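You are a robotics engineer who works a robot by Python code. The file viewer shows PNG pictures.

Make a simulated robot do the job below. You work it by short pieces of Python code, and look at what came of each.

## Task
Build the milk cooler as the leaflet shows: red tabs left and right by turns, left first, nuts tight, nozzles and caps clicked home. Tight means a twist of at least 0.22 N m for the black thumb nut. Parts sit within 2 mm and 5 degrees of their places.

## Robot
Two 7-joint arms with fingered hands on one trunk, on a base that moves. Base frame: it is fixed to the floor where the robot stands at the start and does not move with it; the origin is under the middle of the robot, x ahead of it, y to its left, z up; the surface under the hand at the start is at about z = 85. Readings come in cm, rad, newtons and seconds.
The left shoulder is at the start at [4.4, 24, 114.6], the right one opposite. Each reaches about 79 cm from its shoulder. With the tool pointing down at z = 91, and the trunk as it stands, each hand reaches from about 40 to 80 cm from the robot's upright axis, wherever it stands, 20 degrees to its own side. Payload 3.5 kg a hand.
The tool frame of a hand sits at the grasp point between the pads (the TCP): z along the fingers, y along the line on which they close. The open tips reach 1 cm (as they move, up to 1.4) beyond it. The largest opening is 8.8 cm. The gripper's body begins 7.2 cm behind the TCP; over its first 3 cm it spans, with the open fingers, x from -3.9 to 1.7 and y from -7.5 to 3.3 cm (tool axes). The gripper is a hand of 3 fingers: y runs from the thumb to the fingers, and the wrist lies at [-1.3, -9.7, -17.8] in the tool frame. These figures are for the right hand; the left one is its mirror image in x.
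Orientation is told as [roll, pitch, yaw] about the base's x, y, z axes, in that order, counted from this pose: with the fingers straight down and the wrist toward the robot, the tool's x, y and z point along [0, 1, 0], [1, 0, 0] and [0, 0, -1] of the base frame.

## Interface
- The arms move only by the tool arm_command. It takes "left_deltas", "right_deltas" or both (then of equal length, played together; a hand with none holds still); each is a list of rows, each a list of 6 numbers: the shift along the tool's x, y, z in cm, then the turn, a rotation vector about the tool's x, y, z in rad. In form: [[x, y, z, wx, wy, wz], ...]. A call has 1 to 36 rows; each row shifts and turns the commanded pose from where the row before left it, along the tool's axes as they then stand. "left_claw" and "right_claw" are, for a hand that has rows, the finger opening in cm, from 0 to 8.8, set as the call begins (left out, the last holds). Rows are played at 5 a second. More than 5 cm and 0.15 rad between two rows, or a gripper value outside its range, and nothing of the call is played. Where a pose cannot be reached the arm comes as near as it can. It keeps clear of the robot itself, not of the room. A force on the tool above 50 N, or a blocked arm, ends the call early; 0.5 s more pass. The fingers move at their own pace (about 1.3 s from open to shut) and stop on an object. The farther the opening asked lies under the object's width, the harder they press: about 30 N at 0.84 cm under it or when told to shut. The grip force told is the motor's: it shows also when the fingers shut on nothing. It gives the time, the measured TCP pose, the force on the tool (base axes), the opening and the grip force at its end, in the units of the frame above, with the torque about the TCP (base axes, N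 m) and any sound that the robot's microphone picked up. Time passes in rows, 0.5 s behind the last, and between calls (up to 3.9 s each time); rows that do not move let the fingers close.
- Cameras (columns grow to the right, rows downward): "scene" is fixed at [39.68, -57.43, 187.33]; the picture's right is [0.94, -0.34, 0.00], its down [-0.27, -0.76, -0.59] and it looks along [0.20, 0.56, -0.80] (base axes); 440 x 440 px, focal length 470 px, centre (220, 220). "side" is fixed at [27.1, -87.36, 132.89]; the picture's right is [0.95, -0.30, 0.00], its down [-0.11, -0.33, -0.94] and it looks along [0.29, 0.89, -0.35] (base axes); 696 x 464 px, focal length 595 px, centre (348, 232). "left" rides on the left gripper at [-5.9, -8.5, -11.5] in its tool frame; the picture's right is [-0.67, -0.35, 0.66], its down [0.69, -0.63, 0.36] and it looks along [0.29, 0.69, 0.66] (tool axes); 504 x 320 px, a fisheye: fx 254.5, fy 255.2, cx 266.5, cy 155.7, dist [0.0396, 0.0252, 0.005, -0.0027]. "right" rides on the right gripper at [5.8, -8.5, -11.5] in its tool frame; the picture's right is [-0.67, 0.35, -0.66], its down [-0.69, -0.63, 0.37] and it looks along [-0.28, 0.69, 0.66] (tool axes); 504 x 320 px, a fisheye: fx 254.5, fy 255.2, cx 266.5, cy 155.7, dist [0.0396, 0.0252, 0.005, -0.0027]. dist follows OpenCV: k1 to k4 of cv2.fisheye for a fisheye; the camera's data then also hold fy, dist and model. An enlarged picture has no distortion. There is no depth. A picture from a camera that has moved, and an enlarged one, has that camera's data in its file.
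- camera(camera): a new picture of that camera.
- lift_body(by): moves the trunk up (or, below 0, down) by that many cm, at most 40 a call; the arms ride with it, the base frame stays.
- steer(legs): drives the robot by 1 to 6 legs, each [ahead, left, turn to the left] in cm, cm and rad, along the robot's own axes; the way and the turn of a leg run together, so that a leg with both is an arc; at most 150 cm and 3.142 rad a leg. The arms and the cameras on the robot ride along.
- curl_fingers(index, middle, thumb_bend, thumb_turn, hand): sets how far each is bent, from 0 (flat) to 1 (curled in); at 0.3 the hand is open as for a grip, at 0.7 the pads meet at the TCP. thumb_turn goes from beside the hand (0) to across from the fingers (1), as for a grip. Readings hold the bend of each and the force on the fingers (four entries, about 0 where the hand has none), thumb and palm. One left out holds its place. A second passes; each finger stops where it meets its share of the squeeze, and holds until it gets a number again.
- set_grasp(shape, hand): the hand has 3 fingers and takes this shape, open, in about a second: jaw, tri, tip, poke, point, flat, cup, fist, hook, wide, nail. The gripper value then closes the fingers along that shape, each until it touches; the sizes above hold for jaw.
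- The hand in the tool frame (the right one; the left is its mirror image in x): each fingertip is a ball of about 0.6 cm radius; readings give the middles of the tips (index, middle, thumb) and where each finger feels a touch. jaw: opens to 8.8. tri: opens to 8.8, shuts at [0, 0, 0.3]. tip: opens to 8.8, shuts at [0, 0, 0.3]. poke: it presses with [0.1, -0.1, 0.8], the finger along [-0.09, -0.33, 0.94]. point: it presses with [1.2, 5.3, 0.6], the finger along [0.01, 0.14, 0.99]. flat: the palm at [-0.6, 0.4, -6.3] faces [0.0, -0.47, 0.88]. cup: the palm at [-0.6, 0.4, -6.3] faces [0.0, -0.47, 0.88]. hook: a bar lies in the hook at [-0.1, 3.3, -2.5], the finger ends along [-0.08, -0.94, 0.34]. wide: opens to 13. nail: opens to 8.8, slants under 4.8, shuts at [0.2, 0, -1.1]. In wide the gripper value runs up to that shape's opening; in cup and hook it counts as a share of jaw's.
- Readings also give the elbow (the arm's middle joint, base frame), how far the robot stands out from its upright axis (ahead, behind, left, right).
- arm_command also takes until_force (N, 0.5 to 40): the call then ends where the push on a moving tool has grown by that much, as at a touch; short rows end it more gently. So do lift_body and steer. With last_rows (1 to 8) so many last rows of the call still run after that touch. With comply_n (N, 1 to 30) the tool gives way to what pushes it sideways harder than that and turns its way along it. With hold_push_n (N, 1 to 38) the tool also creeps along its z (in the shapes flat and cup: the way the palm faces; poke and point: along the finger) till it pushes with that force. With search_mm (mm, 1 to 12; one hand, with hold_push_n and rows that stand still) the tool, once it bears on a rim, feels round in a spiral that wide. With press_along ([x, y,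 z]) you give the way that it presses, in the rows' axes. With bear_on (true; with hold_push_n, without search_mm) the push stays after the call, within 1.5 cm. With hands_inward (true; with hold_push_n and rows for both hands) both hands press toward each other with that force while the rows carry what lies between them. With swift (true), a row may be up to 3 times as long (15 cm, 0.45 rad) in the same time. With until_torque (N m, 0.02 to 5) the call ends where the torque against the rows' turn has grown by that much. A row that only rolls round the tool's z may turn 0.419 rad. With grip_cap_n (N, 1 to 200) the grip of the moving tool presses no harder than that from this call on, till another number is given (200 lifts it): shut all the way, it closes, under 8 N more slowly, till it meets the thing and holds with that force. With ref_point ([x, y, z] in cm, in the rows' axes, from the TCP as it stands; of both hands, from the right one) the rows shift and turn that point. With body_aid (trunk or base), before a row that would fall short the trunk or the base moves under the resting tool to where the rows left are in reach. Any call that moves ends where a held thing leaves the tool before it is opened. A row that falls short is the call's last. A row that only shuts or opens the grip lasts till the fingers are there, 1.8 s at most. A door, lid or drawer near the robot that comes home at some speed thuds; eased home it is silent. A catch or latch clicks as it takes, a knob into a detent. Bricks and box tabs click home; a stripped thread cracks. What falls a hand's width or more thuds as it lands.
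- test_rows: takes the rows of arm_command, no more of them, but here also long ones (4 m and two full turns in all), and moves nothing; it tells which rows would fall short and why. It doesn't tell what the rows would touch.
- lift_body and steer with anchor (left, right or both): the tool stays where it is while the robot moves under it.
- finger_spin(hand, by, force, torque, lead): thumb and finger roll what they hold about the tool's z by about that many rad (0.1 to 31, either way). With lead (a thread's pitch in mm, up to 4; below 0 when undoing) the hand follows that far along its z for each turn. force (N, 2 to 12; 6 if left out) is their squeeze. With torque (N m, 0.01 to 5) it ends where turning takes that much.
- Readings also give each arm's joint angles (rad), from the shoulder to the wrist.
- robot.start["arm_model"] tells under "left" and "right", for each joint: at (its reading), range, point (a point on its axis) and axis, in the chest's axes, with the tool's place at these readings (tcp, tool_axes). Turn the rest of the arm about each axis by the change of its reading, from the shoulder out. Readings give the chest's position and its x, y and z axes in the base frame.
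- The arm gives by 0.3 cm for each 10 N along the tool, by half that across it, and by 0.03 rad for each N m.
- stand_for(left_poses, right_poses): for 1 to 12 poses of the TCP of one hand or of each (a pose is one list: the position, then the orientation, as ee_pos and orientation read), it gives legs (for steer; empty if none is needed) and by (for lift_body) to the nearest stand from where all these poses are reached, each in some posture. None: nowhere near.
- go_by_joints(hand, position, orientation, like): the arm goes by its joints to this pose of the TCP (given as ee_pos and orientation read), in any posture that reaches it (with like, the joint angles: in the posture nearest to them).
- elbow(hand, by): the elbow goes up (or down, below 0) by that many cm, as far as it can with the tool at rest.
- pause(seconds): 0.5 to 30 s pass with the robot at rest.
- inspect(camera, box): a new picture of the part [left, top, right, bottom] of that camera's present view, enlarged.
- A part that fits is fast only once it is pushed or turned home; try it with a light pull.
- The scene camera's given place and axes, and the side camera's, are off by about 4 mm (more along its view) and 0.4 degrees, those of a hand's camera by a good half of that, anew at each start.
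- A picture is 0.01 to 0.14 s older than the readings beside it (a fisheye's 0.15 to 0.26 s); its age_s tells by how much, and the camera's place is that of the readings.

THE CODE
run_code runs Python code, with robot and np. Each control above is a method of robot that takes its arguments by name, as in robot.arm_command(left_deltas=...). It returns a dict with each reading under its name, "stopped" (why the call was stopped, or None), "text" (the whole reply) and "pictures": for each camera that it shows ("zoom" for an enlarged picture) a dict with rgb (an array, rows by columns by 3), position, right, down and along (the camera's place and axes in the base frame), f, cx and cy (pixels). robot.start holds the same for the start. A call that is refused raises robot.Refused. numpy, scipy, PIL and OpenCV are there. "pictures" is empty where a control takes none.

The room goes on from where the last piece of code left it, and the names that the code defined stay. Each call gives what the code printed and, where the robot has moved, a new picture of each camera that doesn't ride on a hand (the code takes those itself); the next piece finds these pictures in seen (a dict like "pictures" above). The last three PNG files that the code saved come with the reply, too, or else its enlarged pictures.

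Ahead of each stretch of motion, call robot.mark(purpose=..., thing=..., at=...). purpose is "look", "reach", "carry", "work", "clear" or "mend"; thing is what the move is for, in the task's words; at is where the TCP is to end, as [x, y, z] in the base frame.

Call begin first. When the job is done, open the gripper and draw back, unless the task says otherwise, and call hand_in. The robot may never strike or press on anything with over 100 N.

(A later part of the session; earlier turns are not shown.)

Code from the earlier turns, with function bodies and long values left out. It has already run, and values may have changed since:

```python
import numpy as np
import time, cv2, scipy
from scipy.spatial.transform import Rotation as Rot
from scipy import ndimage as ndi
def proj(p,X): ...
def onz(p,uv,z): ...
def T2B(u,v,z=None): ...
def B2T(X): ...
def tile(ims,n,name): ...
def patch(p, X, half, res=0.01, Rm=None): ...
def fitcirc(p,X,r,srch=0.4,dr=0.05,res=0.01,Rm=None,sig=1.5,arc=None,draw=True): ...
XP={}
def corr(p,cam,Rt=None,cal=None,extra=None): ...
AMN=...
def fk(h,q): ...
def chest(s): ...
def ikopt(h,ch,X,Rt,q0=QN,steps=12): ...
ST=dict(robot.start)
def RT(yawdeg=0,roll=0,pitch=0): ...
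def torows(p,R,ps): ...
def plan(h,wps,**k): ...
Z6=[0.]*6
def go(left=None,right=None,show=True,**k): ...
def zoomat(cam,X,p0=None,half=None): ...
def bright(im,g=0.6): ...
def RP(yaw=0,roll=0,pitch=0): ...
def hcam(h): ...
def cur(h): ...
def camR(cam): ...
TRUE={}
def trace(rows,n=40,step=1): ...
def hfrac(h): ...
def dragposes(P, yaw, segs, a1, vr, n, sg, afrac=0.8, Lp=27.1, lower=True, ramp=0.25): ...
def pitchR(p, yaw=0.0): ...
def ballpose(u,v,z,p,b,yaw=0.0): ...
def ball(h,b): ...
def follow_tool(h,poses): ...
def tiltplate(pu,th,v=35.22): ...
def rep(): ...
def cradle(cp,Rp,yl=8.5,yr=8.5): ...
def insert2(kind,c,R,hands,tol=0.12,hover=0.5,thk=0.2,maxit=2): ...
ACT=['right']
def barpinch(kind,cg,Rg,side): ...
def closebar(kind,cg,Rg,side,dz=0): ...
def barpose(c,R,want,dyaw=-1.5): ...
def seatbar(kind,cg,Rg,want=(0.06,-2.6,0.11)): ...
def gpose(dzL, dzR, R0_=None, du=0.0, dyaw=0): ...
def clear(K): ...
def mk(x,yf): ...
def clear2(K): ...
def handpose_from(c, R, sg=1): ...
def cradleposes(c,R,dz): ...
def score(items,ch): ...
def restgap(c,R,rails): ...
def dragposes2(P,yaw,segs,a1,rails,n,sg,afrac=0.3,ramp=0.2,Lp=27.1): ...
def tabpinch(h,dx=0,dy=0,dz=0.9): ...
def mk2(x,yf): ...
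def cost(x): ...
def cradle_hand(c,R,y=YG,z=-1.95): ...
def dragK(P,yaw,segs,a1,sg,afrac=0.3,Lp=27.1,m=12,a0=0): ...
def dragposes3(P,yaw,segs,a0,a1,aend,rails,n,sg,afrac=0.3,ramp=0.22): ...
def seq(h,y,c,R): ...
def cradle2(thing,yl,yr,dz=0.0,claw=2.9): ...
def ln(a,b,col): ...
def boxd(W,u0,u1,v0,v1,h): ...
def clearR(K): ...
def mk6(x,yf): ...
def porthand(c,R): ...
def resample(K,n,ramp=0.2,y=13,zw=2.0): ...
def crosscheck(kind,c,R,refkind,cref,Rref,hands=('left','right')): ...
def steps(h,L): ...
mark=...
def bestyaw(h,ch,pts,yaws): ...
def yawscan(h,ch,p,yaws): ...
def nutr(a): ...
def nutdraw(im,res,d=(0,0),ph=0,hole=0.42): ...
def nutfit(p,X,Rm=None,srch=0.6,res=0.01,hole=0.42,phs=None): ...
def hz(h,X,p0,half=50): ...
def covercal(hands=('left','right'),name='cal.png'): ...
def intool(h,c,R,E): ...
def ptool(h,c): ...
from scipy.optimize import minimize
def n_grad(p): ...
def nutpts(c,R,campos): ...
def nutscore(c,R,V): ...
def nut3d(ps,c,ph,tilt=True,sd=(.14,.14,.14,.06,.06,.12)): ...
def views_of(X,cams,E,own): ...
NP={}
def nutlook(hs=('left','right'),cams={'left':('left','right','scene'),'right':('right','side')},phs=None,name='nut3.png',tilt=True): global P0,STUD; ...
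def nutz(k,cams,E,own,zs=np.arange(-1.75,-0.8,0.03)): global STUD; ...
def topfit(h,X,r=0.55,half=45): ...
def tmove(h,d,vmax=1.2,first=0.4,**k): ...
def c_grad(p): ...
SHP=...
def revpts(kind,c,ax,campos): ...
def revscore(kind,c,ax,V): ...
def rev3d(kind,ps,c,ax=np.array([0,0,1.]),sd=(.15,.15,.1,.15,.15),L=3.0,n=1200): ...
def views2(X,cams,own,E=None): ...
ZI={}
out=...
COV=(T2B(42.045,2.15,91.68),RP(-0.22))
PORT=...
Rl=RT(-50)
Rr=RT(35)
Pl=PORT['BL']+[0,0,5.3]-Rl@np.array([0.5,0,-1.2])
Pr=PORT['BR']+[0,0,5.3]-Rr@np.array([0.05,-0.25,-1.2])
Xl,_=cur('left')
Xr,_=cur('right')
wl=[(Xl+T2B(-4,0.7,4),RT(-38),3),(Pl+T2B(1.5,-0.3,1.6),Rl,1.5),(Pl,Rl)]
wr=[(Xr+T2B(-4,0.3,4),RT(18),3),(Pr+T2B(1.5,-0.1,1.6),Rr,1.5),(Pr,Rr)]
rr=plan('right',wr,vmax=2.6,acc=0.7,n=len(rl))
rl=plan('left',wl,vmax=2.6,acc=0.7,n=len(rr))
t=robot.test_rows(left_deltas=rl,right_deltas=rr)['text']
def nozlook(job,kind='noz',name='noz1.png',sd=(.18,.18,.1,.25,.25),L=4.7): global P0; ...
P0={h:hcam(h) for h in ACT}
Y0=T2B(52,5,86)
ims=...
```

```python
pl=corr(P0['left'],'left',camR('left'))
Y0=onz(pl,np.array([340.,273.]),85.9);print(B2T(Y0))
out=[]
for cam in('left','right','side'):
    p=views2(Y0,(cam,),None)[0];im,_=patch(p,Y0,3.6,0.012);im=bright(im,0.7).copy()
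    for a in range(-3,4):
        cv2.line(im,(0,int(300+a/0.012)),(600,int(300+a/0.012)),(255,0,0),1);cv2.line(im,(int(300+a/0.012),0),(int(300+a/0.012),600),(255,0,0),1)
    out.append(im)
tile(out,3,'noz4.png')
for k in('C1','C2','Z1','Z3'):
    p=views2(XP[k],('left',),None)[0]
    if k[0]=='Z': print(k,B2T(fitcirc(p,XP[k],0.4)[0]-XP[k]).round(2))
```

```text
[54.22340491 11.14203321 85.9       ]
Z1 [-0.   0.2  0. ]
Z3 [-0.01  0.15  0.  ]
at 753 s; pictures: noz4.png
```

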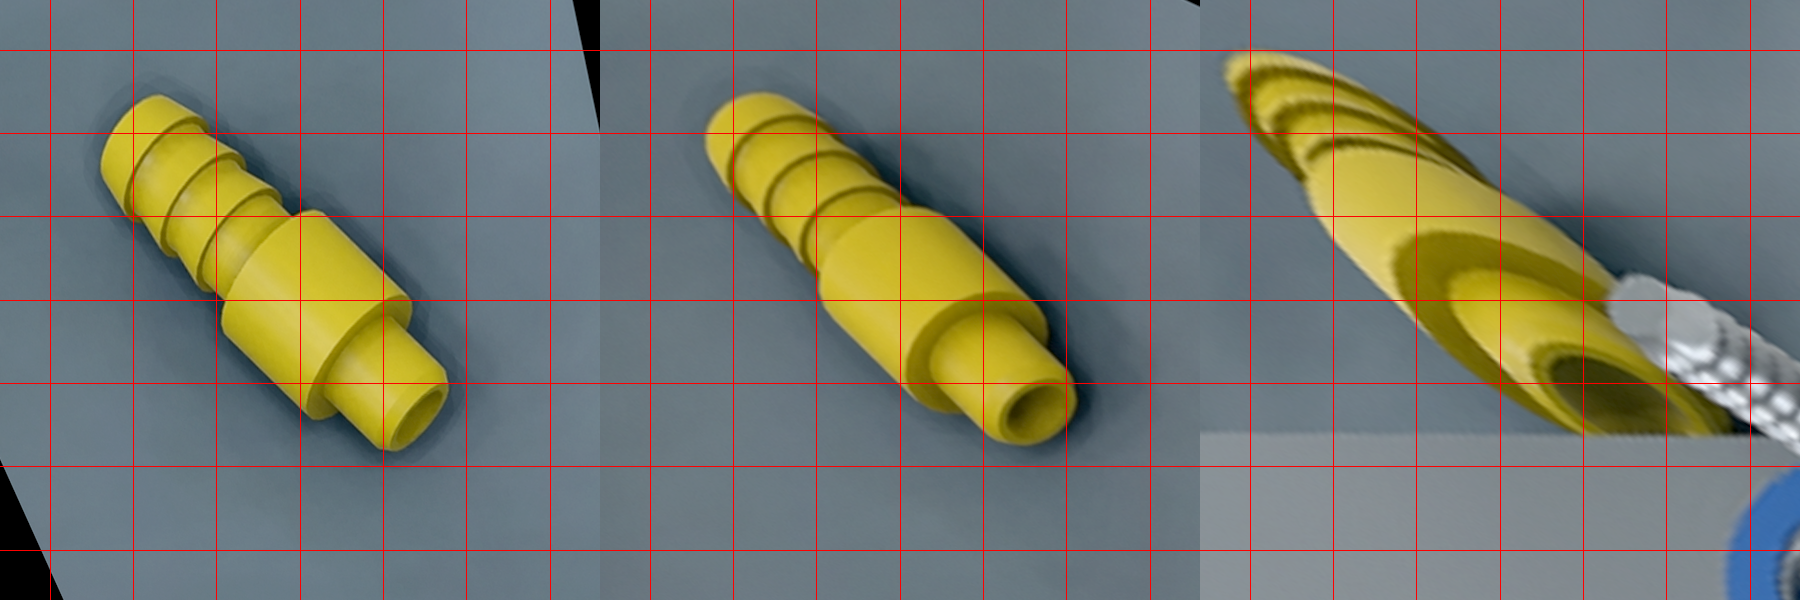

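View /workdir/runs/start0/noz4.png

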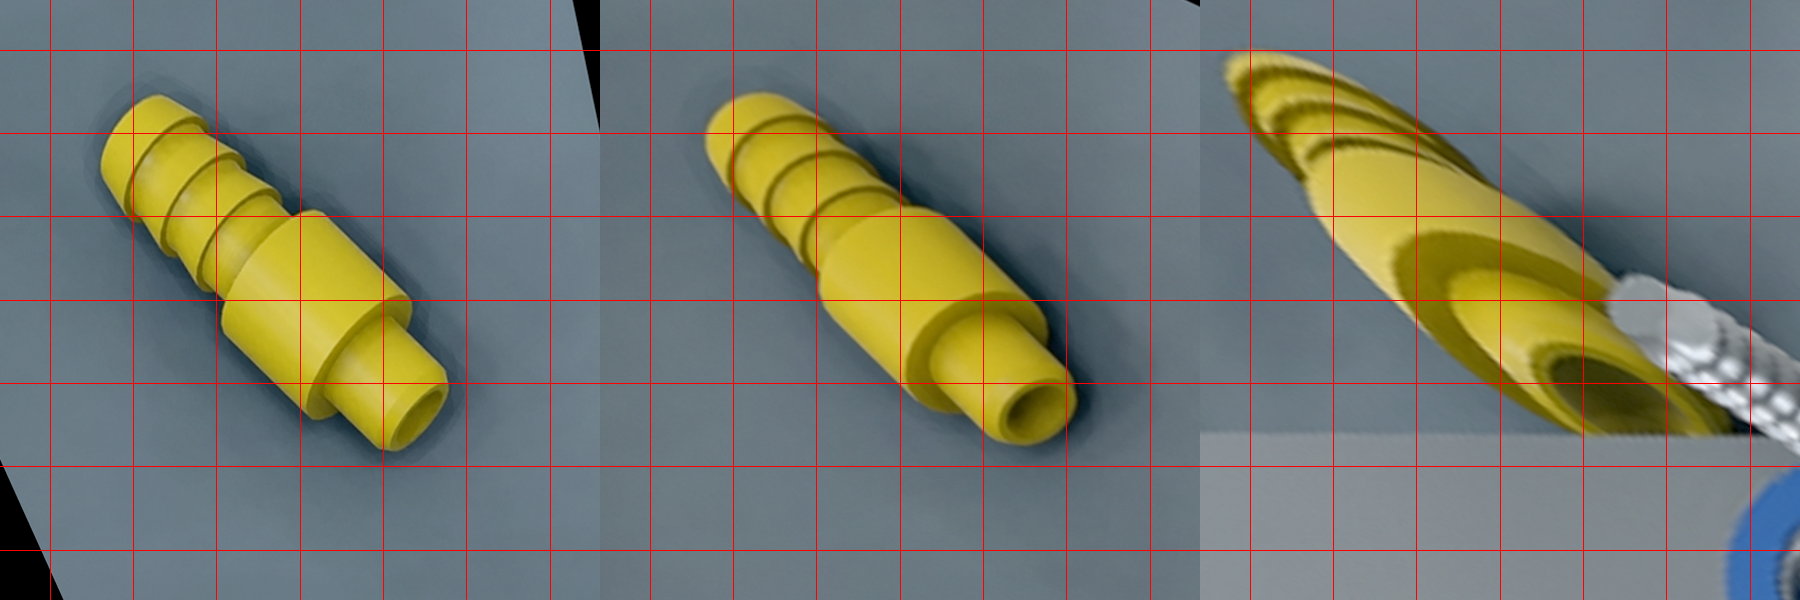

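```python
def RL(yaw,lean): # lean>0: the wrist leans toward the tool's +x
    return RT(yaw)@Rot.from_euler('y',-np.radians(lean)).as_matrix()
print(B2T(RL(-45,50)[:,2]).round(2),B2T(RL(-45,50)[:,0]).round(2))
ch=chest(ST)
for lean in(40,45,50,55,60):
    q,m=ikopt('left',ch,T2B(54.2,11.1,86.1),RL(-45,lean));p,R_,P,A=fk('left',q)
    print(lean,round(m,2),q.round(2),'elbow',B2T(ch[0]+ch[1]@P[3]).round(0),'wrist',B2T(ch[0]+ch[1]@P[5]).round(0))
    print('    insert',' '.join('%d:%.2f'%(y,score([('left',PORT['BL']+[0,0,1.5],RL(y,lean-90))],ch)[0]) for y in range(-170,-29,20)))
print(ST['left_joint angles'],AMN['left']['rg'].round(2))
```

```text
[-0.54 -0.54 -0.64] [ 0.45  0.45 -0.77]
40 0.54 [ 1.    0.66 -1.25  1.24  2.21 -0.62  0.  ] elbow [ 39.  47. 110.] wrist [56. 27. 99.]
    insert -170:0.89 -150:0.65 -130:0.46 -110:0.35 -90:0.34 -70:0.43 -50:0.58 -30:0.33
45 0.46 [ 0.94  0.62 -1.16  1.17  2.32 -0.72 -0.07] elbow [ 38.  47. 108.] wrist [57. 27. 98.]
    insert -170:0.90 -150:0.66 -130:0.48 -110:0.36 -90:0.34 -70:0.42 -50:0.58 -30:0.41
50 0.36 [ 0.88  0.57 -1.03  1.09  2.36 -0.85 -0.09] elbow [ 37.  46. 106.] wrist [58. 28. 97.]
    insert -170:0.91 -150:0.69 -130:0.50 -110:0.39 -90:0.35 -70:0.41 -50:0.55 -30:0.49
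55 0.31 [ 0.84  0.52 -0.95  1.    2.43 -0.96 -0.11] elbow [ 37.  45. 105.] wrist [58. 29. 95.]
    insert -170:0.93 -150:0.72 -130:0.54 -110:0.42 -90:0.37 -70:0.41 -50:0.52 -30:0.60
60 0.25 [ 0.81  0.46 -0.84  0.9   2.47 -1.08 -0.12] elbow [ 36.  44. 104.] wrist [59. 29. 94.]
    insert -170:0.96 -150:0.69 -130:0.58 -110:0.45 -90:0.39 -70:0.41 -50:0.50 -30:0.65
[1.178, 0.557, -1.096, 1.662, 1.18, -1.363, 1.164] [[-1.15  2.97]
 [-0.4   2.57]
 [-2.57  2.57]
 [ 0.03  2.51]
 [-2.86  2.86]
 [-2.86  2.86]
 [-3.    3.  ]]
at 753 s; pictures: none, as the robot has not moved
```

```python
P0={h:hcam(h) for h in ACT}
aY=T2B(0.70,0.71,0);aY/=np.linalg.norm(aY);cY=T2B(56.1,13.0,85.93)
c2,a2,o,s=rev3d('noz',views2(cY-2.3*aY,('left','right','side'),None),cY,ax=aY,sd=(.15,.15,.05,.15,.15));print(B2T(c2),B2T(a2),s);tile(o,3,'noz2.png')
yawY=np.degrees(np.arctan2(B2T(a2)[1],B2T(a2)[0]))-90;print(yawY)
G=T2B(54.17,11.07,85.95)
Rl=RL(-45,50);Pl=G-Rl@np.array([0,-0.08,0.3])+[0,0,2.6]
Rr=RT(35);ZI['right']=(np.array([0.12,-0.15,-1.2]),np.array([-0.01,0.04,-1.0]))
Pr=PORT['BR']+[0,0,5.3]-Rr@ZI['right'][0]
rl=plan('left',[(Pl+[0,0,3.5],RL(-45,42),2),(Pl,Rl)],vmax=2.4,acc=0.7)
rr=plan('right',[(Pr+T2B(1.5,-0.1,1.4),Rr,1.5),(Pr,Rr)],vmax=2.2,acc=0.6,n=len(rl));print(len(rl),len(rr))
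t=robot.test_rows(left_deltas=rl+[Z6]*(len(rr)-len(rl)),right_deltas=rr)['text'];print(t)
```

```text
[56.15215479 12.87831541 85.97073576] [0.69081254 0.72303391 0.        ] 2.1780628861038833
-43.694462853870576
11 11
every row is in reach
left fingertips at the last pose, as now bent (base frame): [[44.6, 32.0, 89.1], [46.5, 35.4, 91.1], [45.8, 32.0, 88.5]]
right fingertips at the last pose, as now bent (base frame): [[42.1, 13.3, 95.5], [42.3, 12.0, 100.8], [41.2, 11.6, 95.7]]
at 753 s; pictures: scene, side, noz2.png
```

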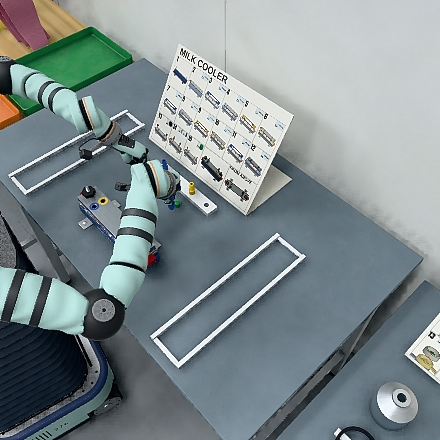

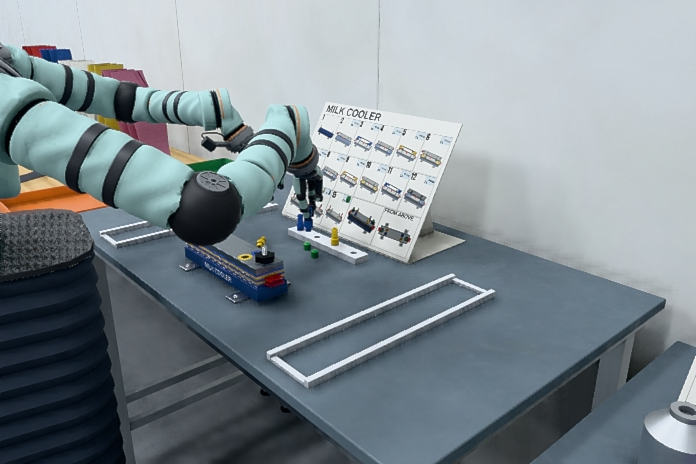

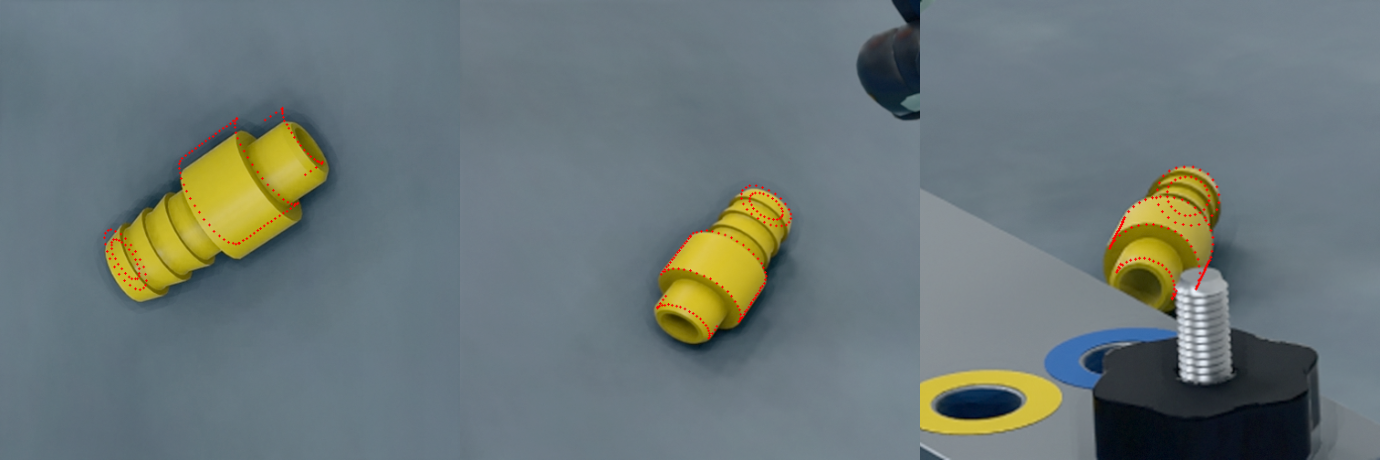

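```python
G=T2B(54.25,10.92,85.97)
Rl=RL(-44,50);Pl=G-Rl@np.array([0,-0.08,0.3])+[0,0,2.4]
rl=plan('left',[(Pl+[0,0,3.5],RL(-44,42),2),(Pl,Rl)],vmax=2.4,acc=0.7)
rr=plan('right',[(Pr+T2B(1.5,-0.1,1.4),Rr,1.5),(Pr,Rr)],vmax=2.2,acc=0.6,n=len(rl))
mark('carry','blue nozzle for the back-right port',Pr-[0,0,1.5])
r=go(left=rl+[Z6]*2,right=rr+[Z6]*2,left_claw=3.2)
def nozlook(job,kind='noz',name='noz1.png',sd=(.18,.18,.1,.25,.25),L=4.7,hands=('left','right')):
    global P0
    c,R,E=covercal(hands,name='cal.png');P0={h:hcam(h) for h in hands};out=[]
    for h,k,cams in job:
        X,Rh=TRUE[h];c0=X+Rh@ZI[h][0];a0=Rh@ZI[h][1];a0/=np.linalg.norm(a0)
        c2,a2,o,s=rev3d(kind,views2(c0-[0,0,2.6],cams,h,E),c0,ax=a0,sd=sd);out+=o
        ZI[h]=(Rh.T@(c2-X),Rh.T@a2);NP[h]=(c2,a2)
        print(h,'top-port',B2T(c2-PORT[k]).round(3),'tip-port',B2T(c2-L*a2-PORT[k]).round(3),'axis',B2T(a2).round(3),'top in tool',ZI[h][0].round(2),round(s,3))
    tile(out,4,name)
nozlook([('right','BR',('right','scene','side'))],hands=('right',))
```

```text
t 756.0 stopped None {'right_touch': [[0.17, 0.48, 0.29], None, [-0.05, -0.67, 0.22]]}
  left [54.33 11.1  88.71] rp [-0.867, -0.001] yaw -43.73 F [ 0.2  0.1 -1.2] meanF [-0.13  0.21  0.05] M [-0.03  0.03  0.03] gap 3.25 gf 0.0 ff [0.0, 0.0, 0.1, 0.0, 0.0, 0.0] tips [[-0.04, 2.12, 0.24], [0.72, -0.22, -3.84], [0.01, -2.32, 0.21]] q [ 0.78  0.52 -0.76  1.18  2.05 -0.99  0.17]
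  right [43.31 -5.04 95.97] rp [0.001, 0.0] yaw 34.71 F [ 0.4  0.2 -0.1] meanF [-0.42 -0.12  0.12] M [0.01 0.02 0.  ] gap 0.6 gf 16.4 ff [15.6, 0.0, 0.1, 0.0, 15.6, 0.1] tips [[0.07, 0.82, 0.4], [-0.69, -0.22, -4.9], [-0.01, -1.18, 0.2]] q [ 0.67  0.98 -0.69  2.11  1.37 -1.33  0.64]
part [42.024  2.146 91.679] rpy [-0.11  0.36 -0.31] {'ri+1': '147/247', 'ri-1': '150/253', 'sc+1': '48/250', 'sc-1': '139/290', 'si+1': '8/250', 'si-1': '166/290'} sd [0.007 0.013 0.013] [0.07 0.11 0.04]
   right in tool [6.602 3.258 4.415] tilt [ -0.25   0.14 -35.2 ] true-read [-0.17 -0.11  0.1 ] E [-0.04  0.08  0.18]
right top-port [-0.323  0.05   5.547] tip-port [-0.554 -0.032  0.853] axis [0.049 0.018 0.999] top in tool [ 0.18 -0.   -1.16] 2.316
at 756 s; pictures: scene, side, cal.png, noz1.png
```

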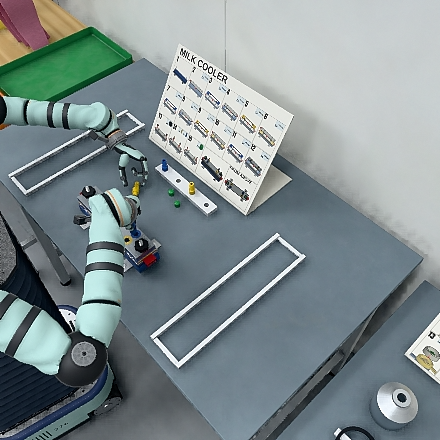

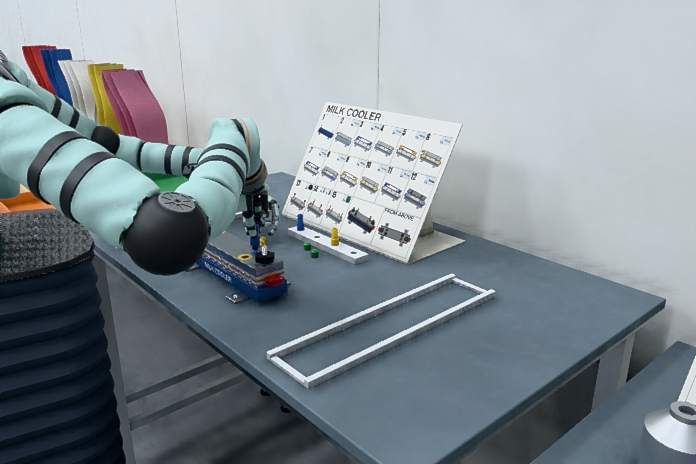

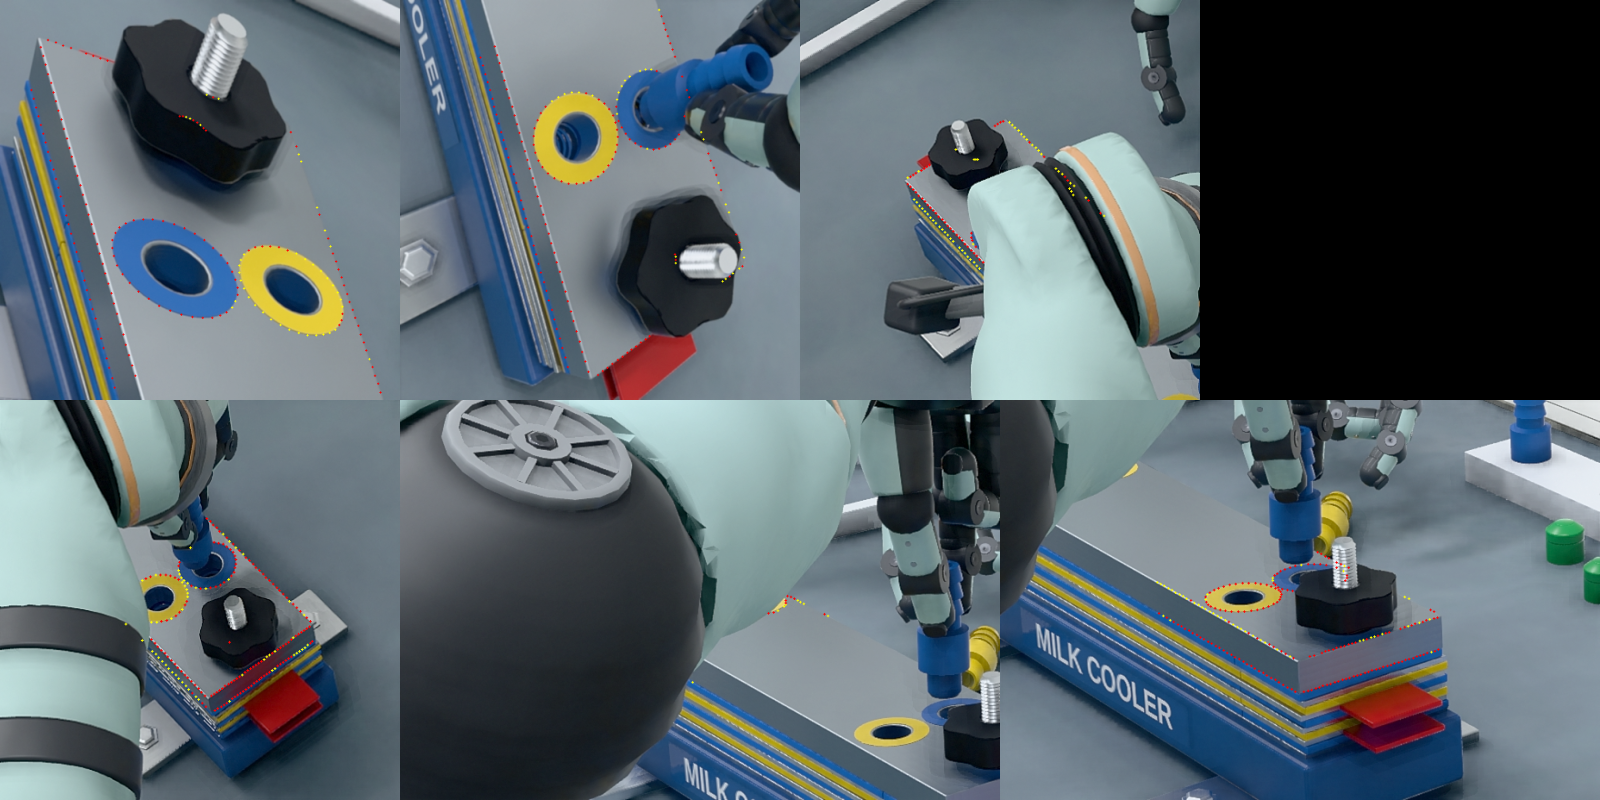

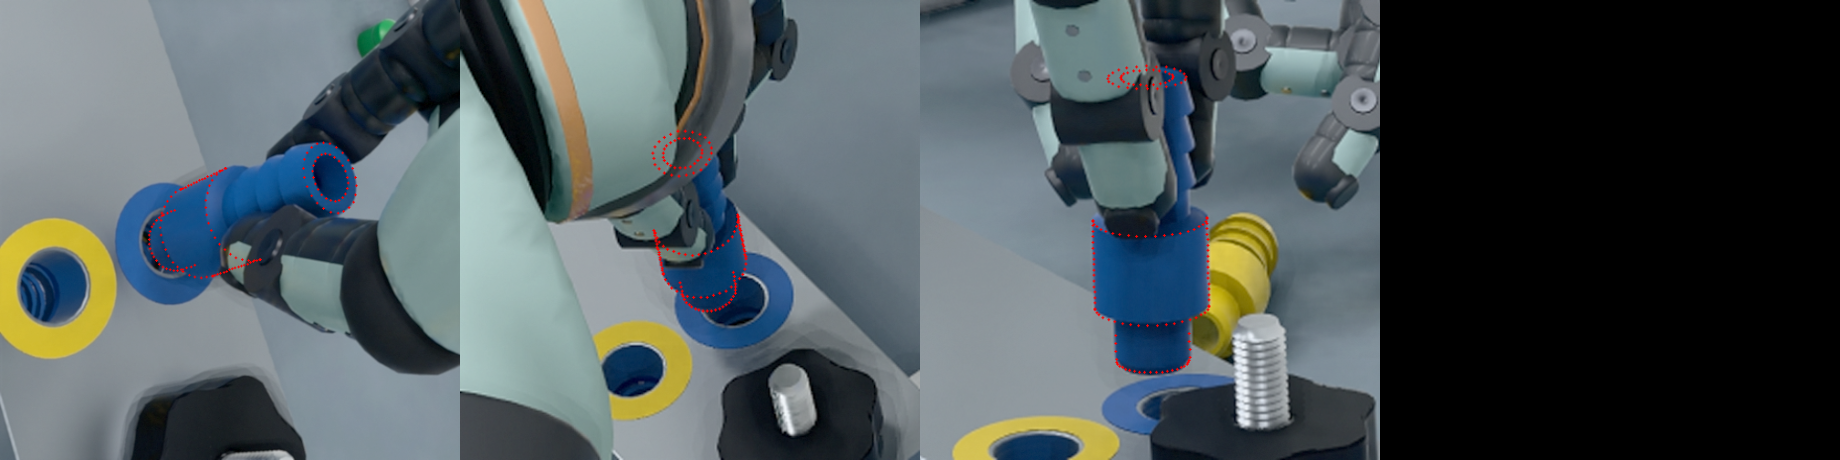

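```python
def alignrows(h,target,dzs,L=4.7,f=0.9):
    c2,a2=NP[h];tip=c2-L*a2;X,Rh=TRUE[h];w=np.cross(a2,[0,0,1.])*f;out=[]
    for dz,g in dzs:
        Rc=Rot.from_rotvec(w*g).as_matrix();p=tip+(target-tip)*g;p[2]=target[2]+dz
        out.append((p+Rc@(X-tip),Rc@Rh))
    return torows(X,Rh,out)
rr=alignrows('right',PORT['BR'],[(0.75,0.4),(0.55,0.8),(0.35,1),(0.15,1),(-0.05,1),(-0.25,1),(-0.45,1),(-0.65,1),(-0.85,1)])
r=go(right=rr+[Z6]*2,until_force=4)
nozlook([('right','BR',('right','scene','side'))],hands=('right',),kind='nozin',sd=(.1,.1,.1,.12,.12))
```

```text
t 758.3 stopped stopped in row 9 (right hand): the force on the tool changed by as much as was asked; the commanded pose now lies on the row's line, as far along as the tool got {'right_touch': [[0.09, 0.5, 0.28], None, [-0.02, -0.67, 0.23]]}
  left [54.35 11.09 88.72] rp [-0.867, -0.001] yaw -43.73 F [ 0.9 -0.3  0. ] meanF None M [0.01 0.03 0.02] gap 3.25 gf 0.0 ff [0.0, 0.0, 0.0, 0.0, 0.0, 0.0] tips [[-0.04, 2.12, 0.24], [0.72, -0.22, -3.84], [0.01, -2.32, 0.21]] q [ 0.78  0.52 -0.76  1.19  2.05 -0.99  0.17]
  right [43.9  -5.33 94.85] rp [-0.014, -0.043] yaw 34.94 F [-0.6  0.1 -1.5] meanF None M [-0.01 -0.01 -0.01] gap 0.6 gf 16.3 ff [15.4, 0.1, 0.0, 0.1, 15.6, 0.0] tips [[0.07, 0.82, 0.4], [-0.69, -0.22, -4.9], [-0.01, -1.18, 0.2]] q [ 0.61  0.95 -0.66  2.1   1.3  -1.28  0.58]
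part [42.027  2.146 91.68 ] rpy [-0.1   0.16 -0.33] {'ri+1': '146/250', 'ri-1': '139/252', 'sc+1': '62/250', 'sc-1': '136/290', 'si+1': '5/250', 'si-1': '145/290'} sd [0.007 0.014 0.014] [0.07 0.12 0.04]
   right in tool [6.961 2.723 3.194] tilt [ -0.95   2.64 -35.26] true-read [-0.26  0.16 -0.01] E [-0.12  0.1   0.09]
right top-port [ 0.144 -0.006  4.331] tip-port [ 0.004  0.016 -0.367] axis [ 0.03  -0.005  1.   ] top in tool [ 0.15  0.   -1.17] 2.152
at 758 s; pictures: scene, side, cal.png, noz1.png
```

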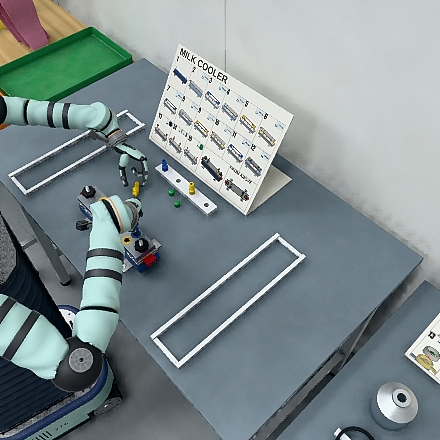

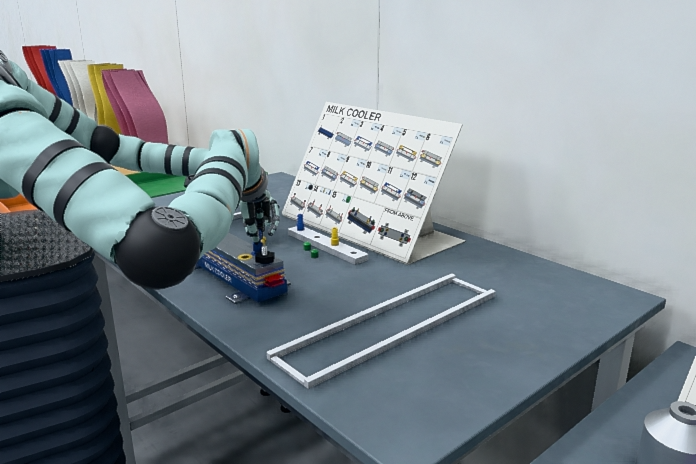

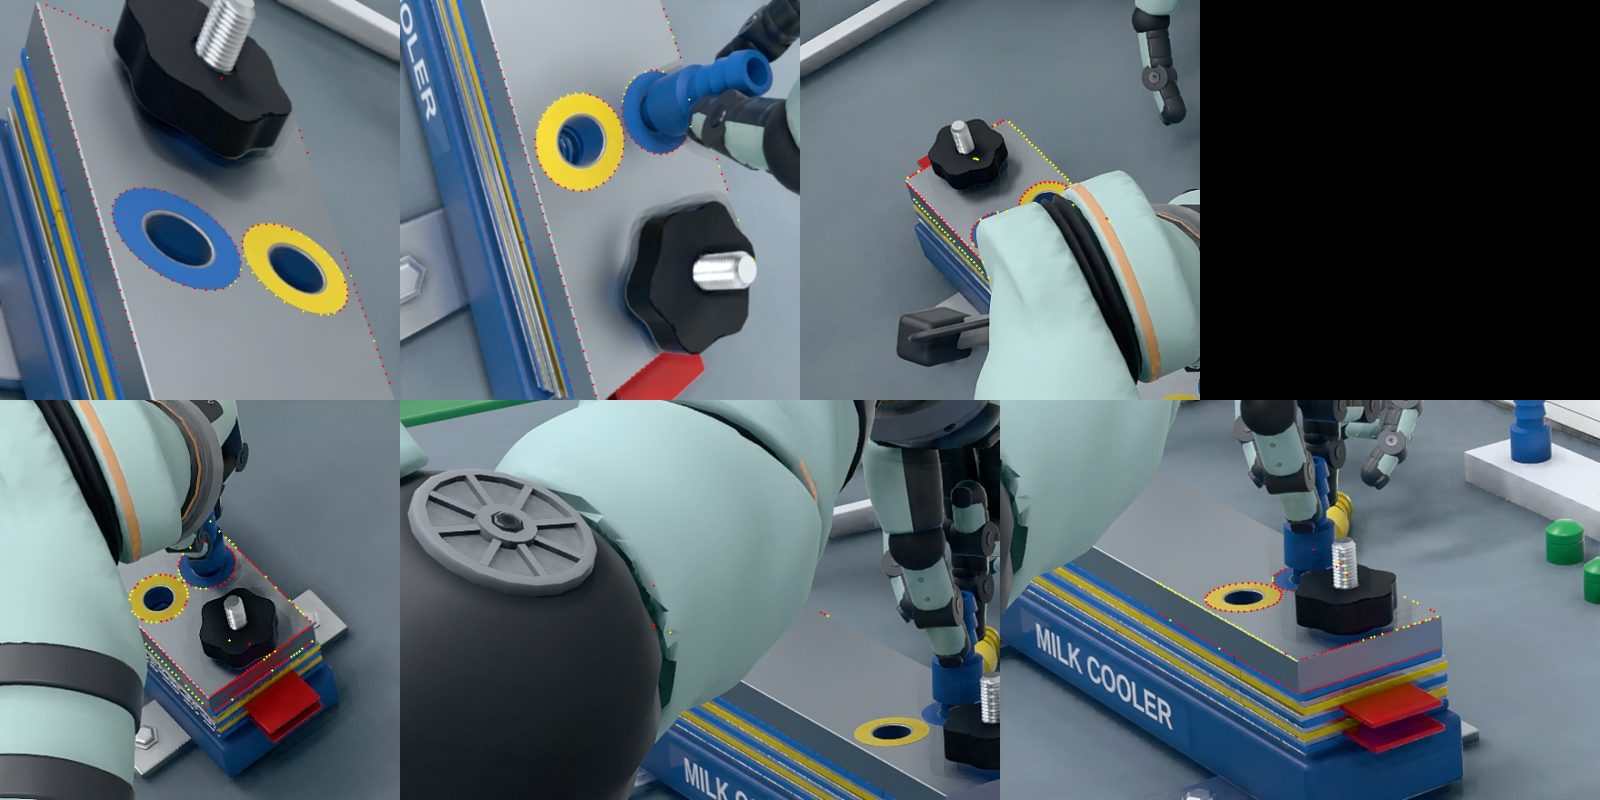

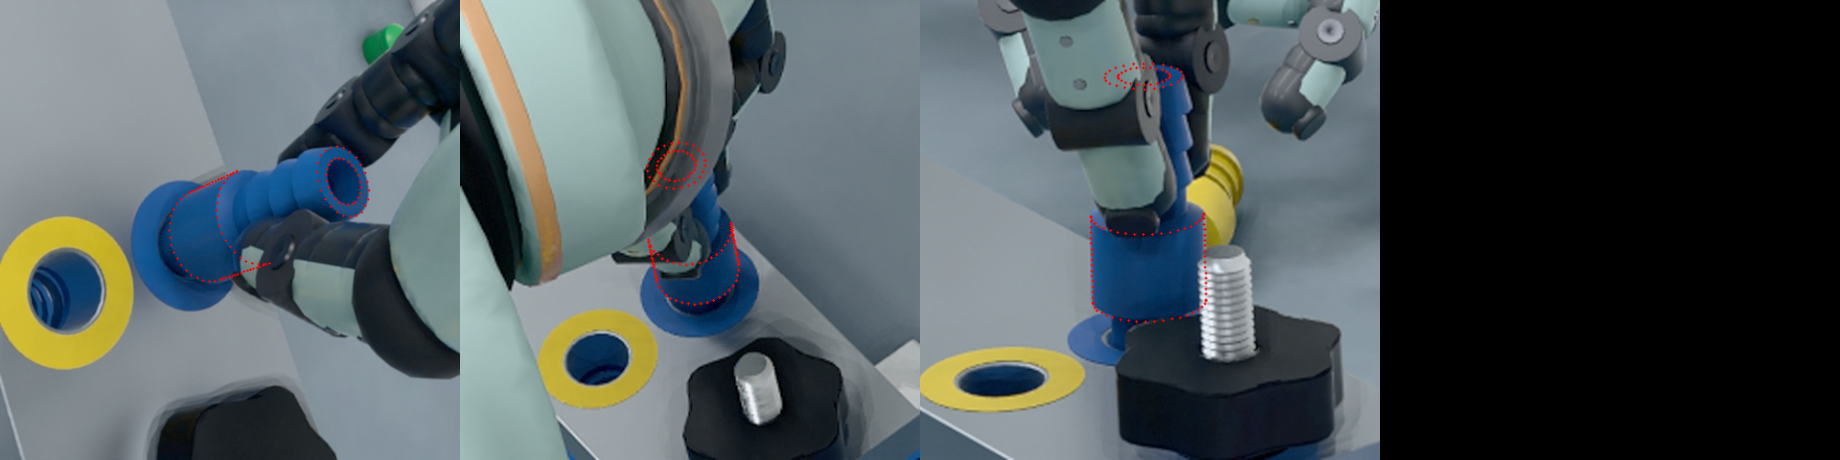

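```python
mark('work','blue nozzle in the back-right port',cur('right')[0]-[0,0,0.6])
r=go(right=steps('right',[(-0.08,0,-0.16*i) for i in range(1,9)])+[Z6]*2,until_force=18)
nozlook([('right','BR',('right','scene','side'))],hands=('right',),kind='nozin',sd=(.1,.1,.15,.12,.12))
```

```text
t 760.4 stopped None {'right_touch': [[0.08, 0.58, 0.24], None, [-0.01, -0.61, 0.14]], 'heard': 'snap'}
  left [54.29 11.13 88.74] rp [-0.867, -0.001] yaw -43.73 F [-0.   0.9 -0.5] meanF [0.29 0.29 0.39] M [0.   0.   0.01] gap 3.25 gf 0.0 ff [0.0, 0.0, 0.0, 0.1, 0.1, 0.1] tips [[-0.04, 2.12, 0.24], [0.72, -0.22, -3.84], [0.01, -2.32, 0.21]] q [ 0.78  0.52 -0.76  1.18  2.05 -1.    0.17]
  right [43.62 -5.05 94.14] rp [-0.014, -0.047] yaw 34.83 F [ 0.9 -0.9 11.2] meanF [ 0.97 -0.45 11.37] M [ 0.01 -0.02  0.01] gap 0.61 gf 16.6 ff [17.3, 0.0, 0.0, 0.0, 17.3, 0.0] tips [[0.07, 0.82, 0.4], [-0.69, -0.22, -4.9], [-0.01, -1.18, 0.2]] q [ 0.59  0.94 -0.67  2.09  1.27 -1.25  0.56]
part [42.025  2.142 91.684] rpy [-0.1   0.28 -0.31] {'ri+1': '126/240', 'ri-1': '138/250', 'sc+1': '74/250', 'sc-1': '125/290', 'si+1': '4/250', 'si-1': '144/290'} sd [0.006 0.014 0.014] [0.07 0.12 0.04]
   right in tool [6.866 2.865 2.431] tilt [ -0.95   2.92 -35.21] true-read [-0.13 -0.11 -0.06] E [-0.06  0.16  0.05]
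right top-port [-0.02   0.004  3.7  ] tip-port [-0.036  0.021 -1.   ] axis [ 0.004 -0.004  1.   ] top in tool [ 0.16  0.01 -1.3 ] 2.057
at 760 s; pictures: scene, side, cal.png, noz1.png
```

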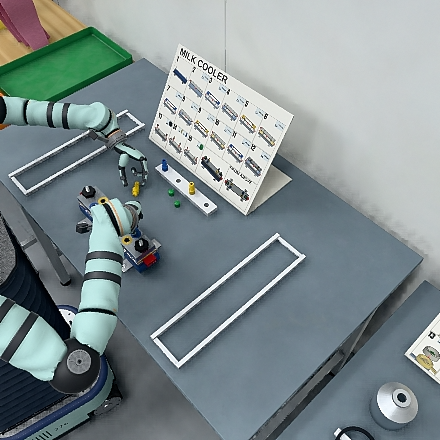

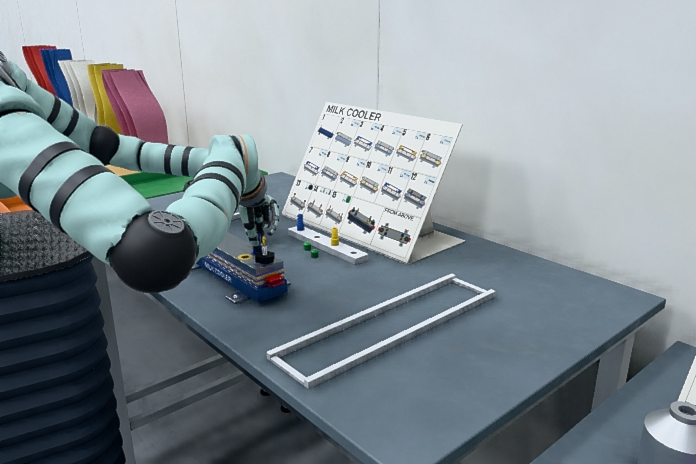

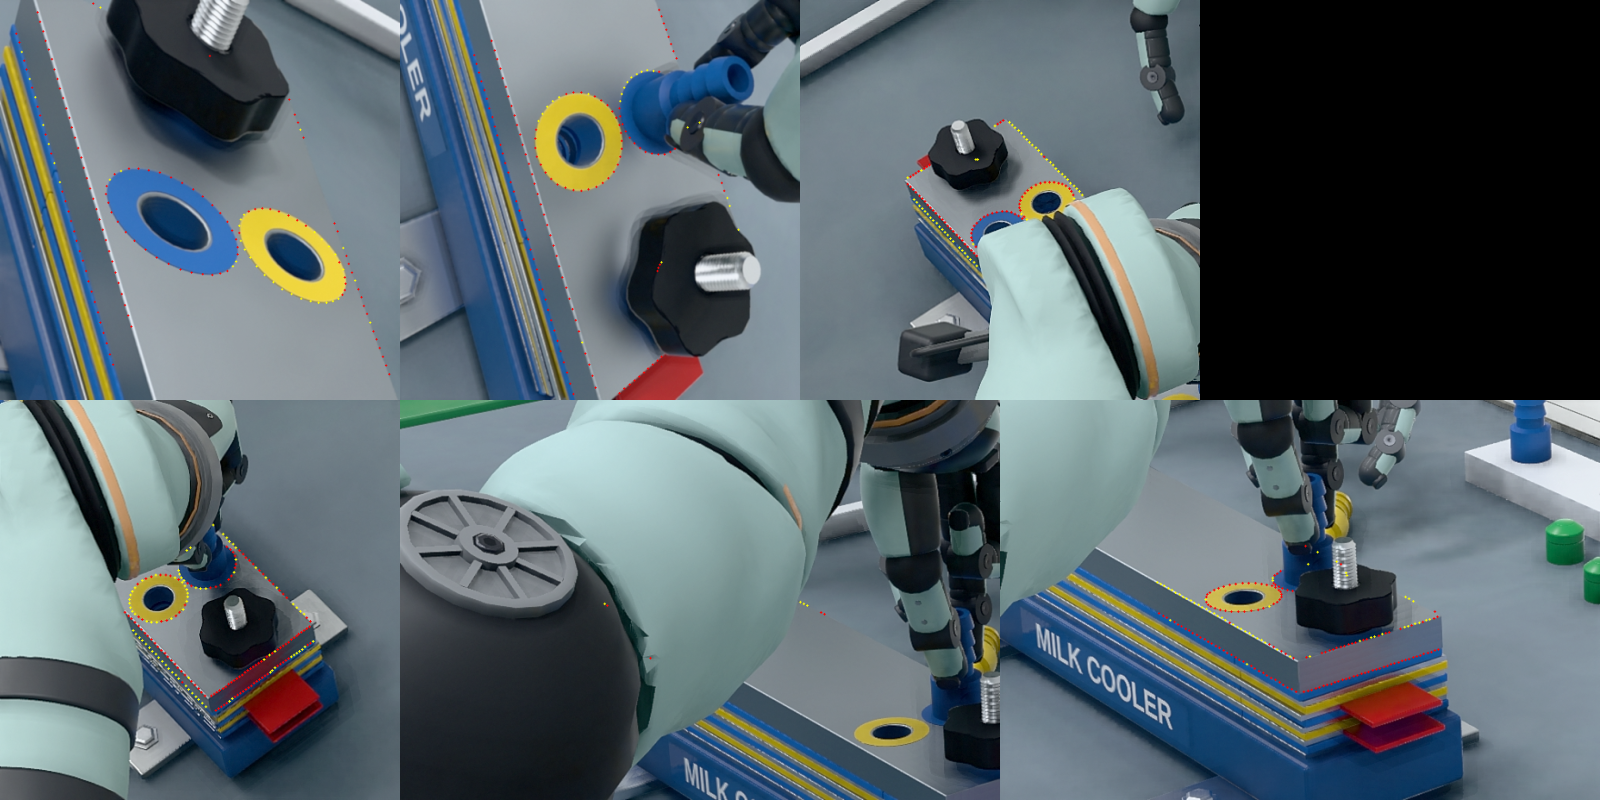

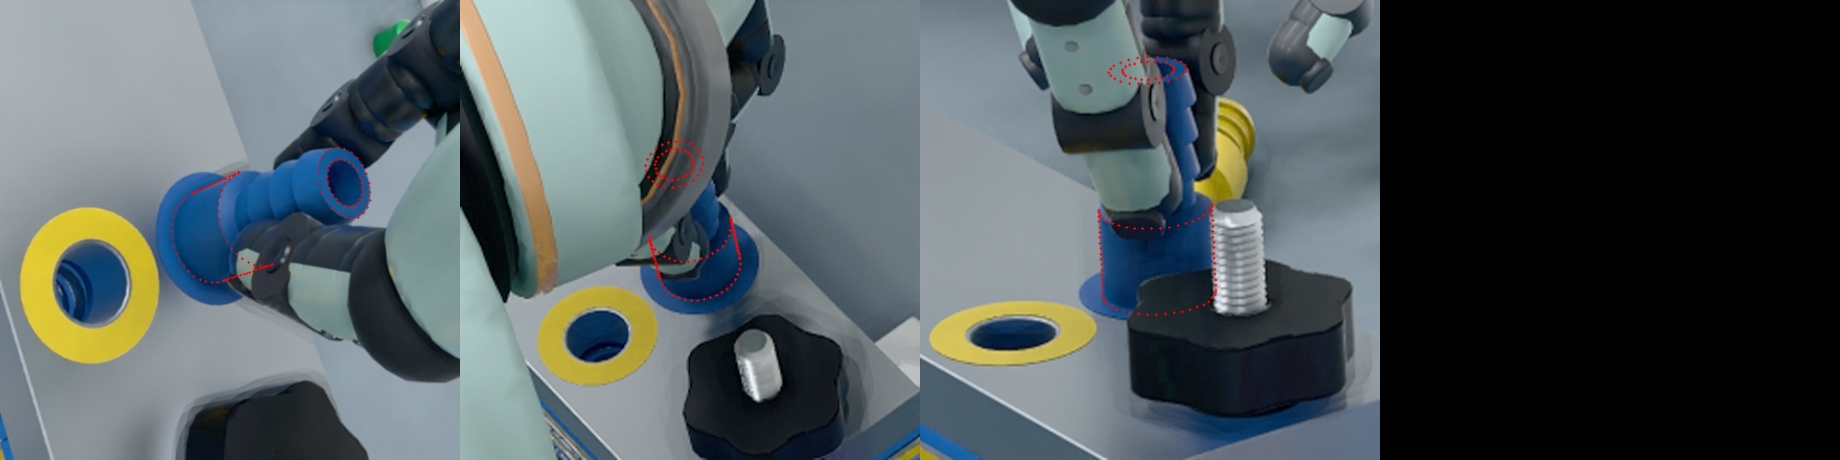

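```python
r=go(right=steps('right',[(0,0,0.3),(0,0,0.52),(0,0,0.64),(0,0,0.72)])+[Z6]*3)
nozlook([('right','BR',('right','scene','side'))],hands=('right',),kind='nozin',sd=(.1,.1,.15,.12,.12))
P0={h:hcam(h) for h in ACT}
out=[]
for cam in('left','scene'):
    p=views2(G,(cam,),'left')[0];im,_=patch(p,G,3.2,0.01,RP(46.3));im=bright(im,0.7).copy()
    for a in (-0.88,0,0.88): cv2.line(im,(int(320+a/0.01),0),(int(320+a/0.01),640),(255,0,0),1)
    for a in (-2.75,-0.45,0,1.0,1.95): cv2.line(im,(0,int(320+a/0.01)),(640,int(320+a/0.01)),(255,0,0),1)
    out.append(im)
tile(out,2,'noz4.png');print(ptool('left',G))
```

```text
t 761.9 stopped None {'right_touch': [[0.13, 0.57, 0.3], None, [0.08, -0.7, 0.19]]}
  left [54.35 11.09 88.72] rp [-0.867, -0.001] yaw -43.73 F [0.4 0.6 0. ] meanF [ 0.01 -0.32  0.  ] M [ 0.01 -0.01 -0.01] gap 3.25 gf 0.1 ff [0.0, 0.1, 0.0, 0.0, 0.0, 0.0] tips [[-0.04, 2.12, 0.24], [0.72, -0.22, -3.84], [0.01, -2.32, 0.21]] q [ 0.78  0.52 -0.76  1.19  2.05 -0.99  0.17]
  right [43.65 -5.25 94.22] rp [-0.015, -0.044] yaw 34.83 F [-0.3  0.  -3.8] meanF [-0.62 -0.06 -2.95] M [ 0.01 -0.02 -0.02] gap 0.61 gf 15.8 ff [15.2, 0.0, 0.0, 0.0, 15.5, 0.1] tips [[0.07, 0.82, 0.4], [-0.69, -0.22, -4.9], [0.07, -1.06, 0.22]] q [ 0.59  0.94 -0.67  2.09  1.28 -1.26  0.57]
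part [42.022  2.137 91.693] rpy [-0.07  0.28 -0.32] {'ri+1': '129/239', 'ri-1': '140/251', 'sc+1': '74/250', 'sc-1': '121/290', 'si+1': '2/250', 'si-1': '148/290'} sd [0.006 0.014 0.014] [0.07 0.12 0.04]
   right in tool [6.906 2.835 2.589] tilt [ -0.85   2.79 -35.24] true-read [-0.11  0.07  0.03] E [ 0.    0.13 -0.03]
right top-port [-1.70e-02 -2.00e-03  3.71e+00] tip-port [-0.042  0.019 -0.99 ] axis [ 0.005 -0.004  1.   ] top in tool [ 0.19 -0.03 -1.14] 2.115
[1.97374002 0.04180749 1.92435406]
at 762 s; pictures: scene, side, cal.png, noz1.png, noz4.png
```

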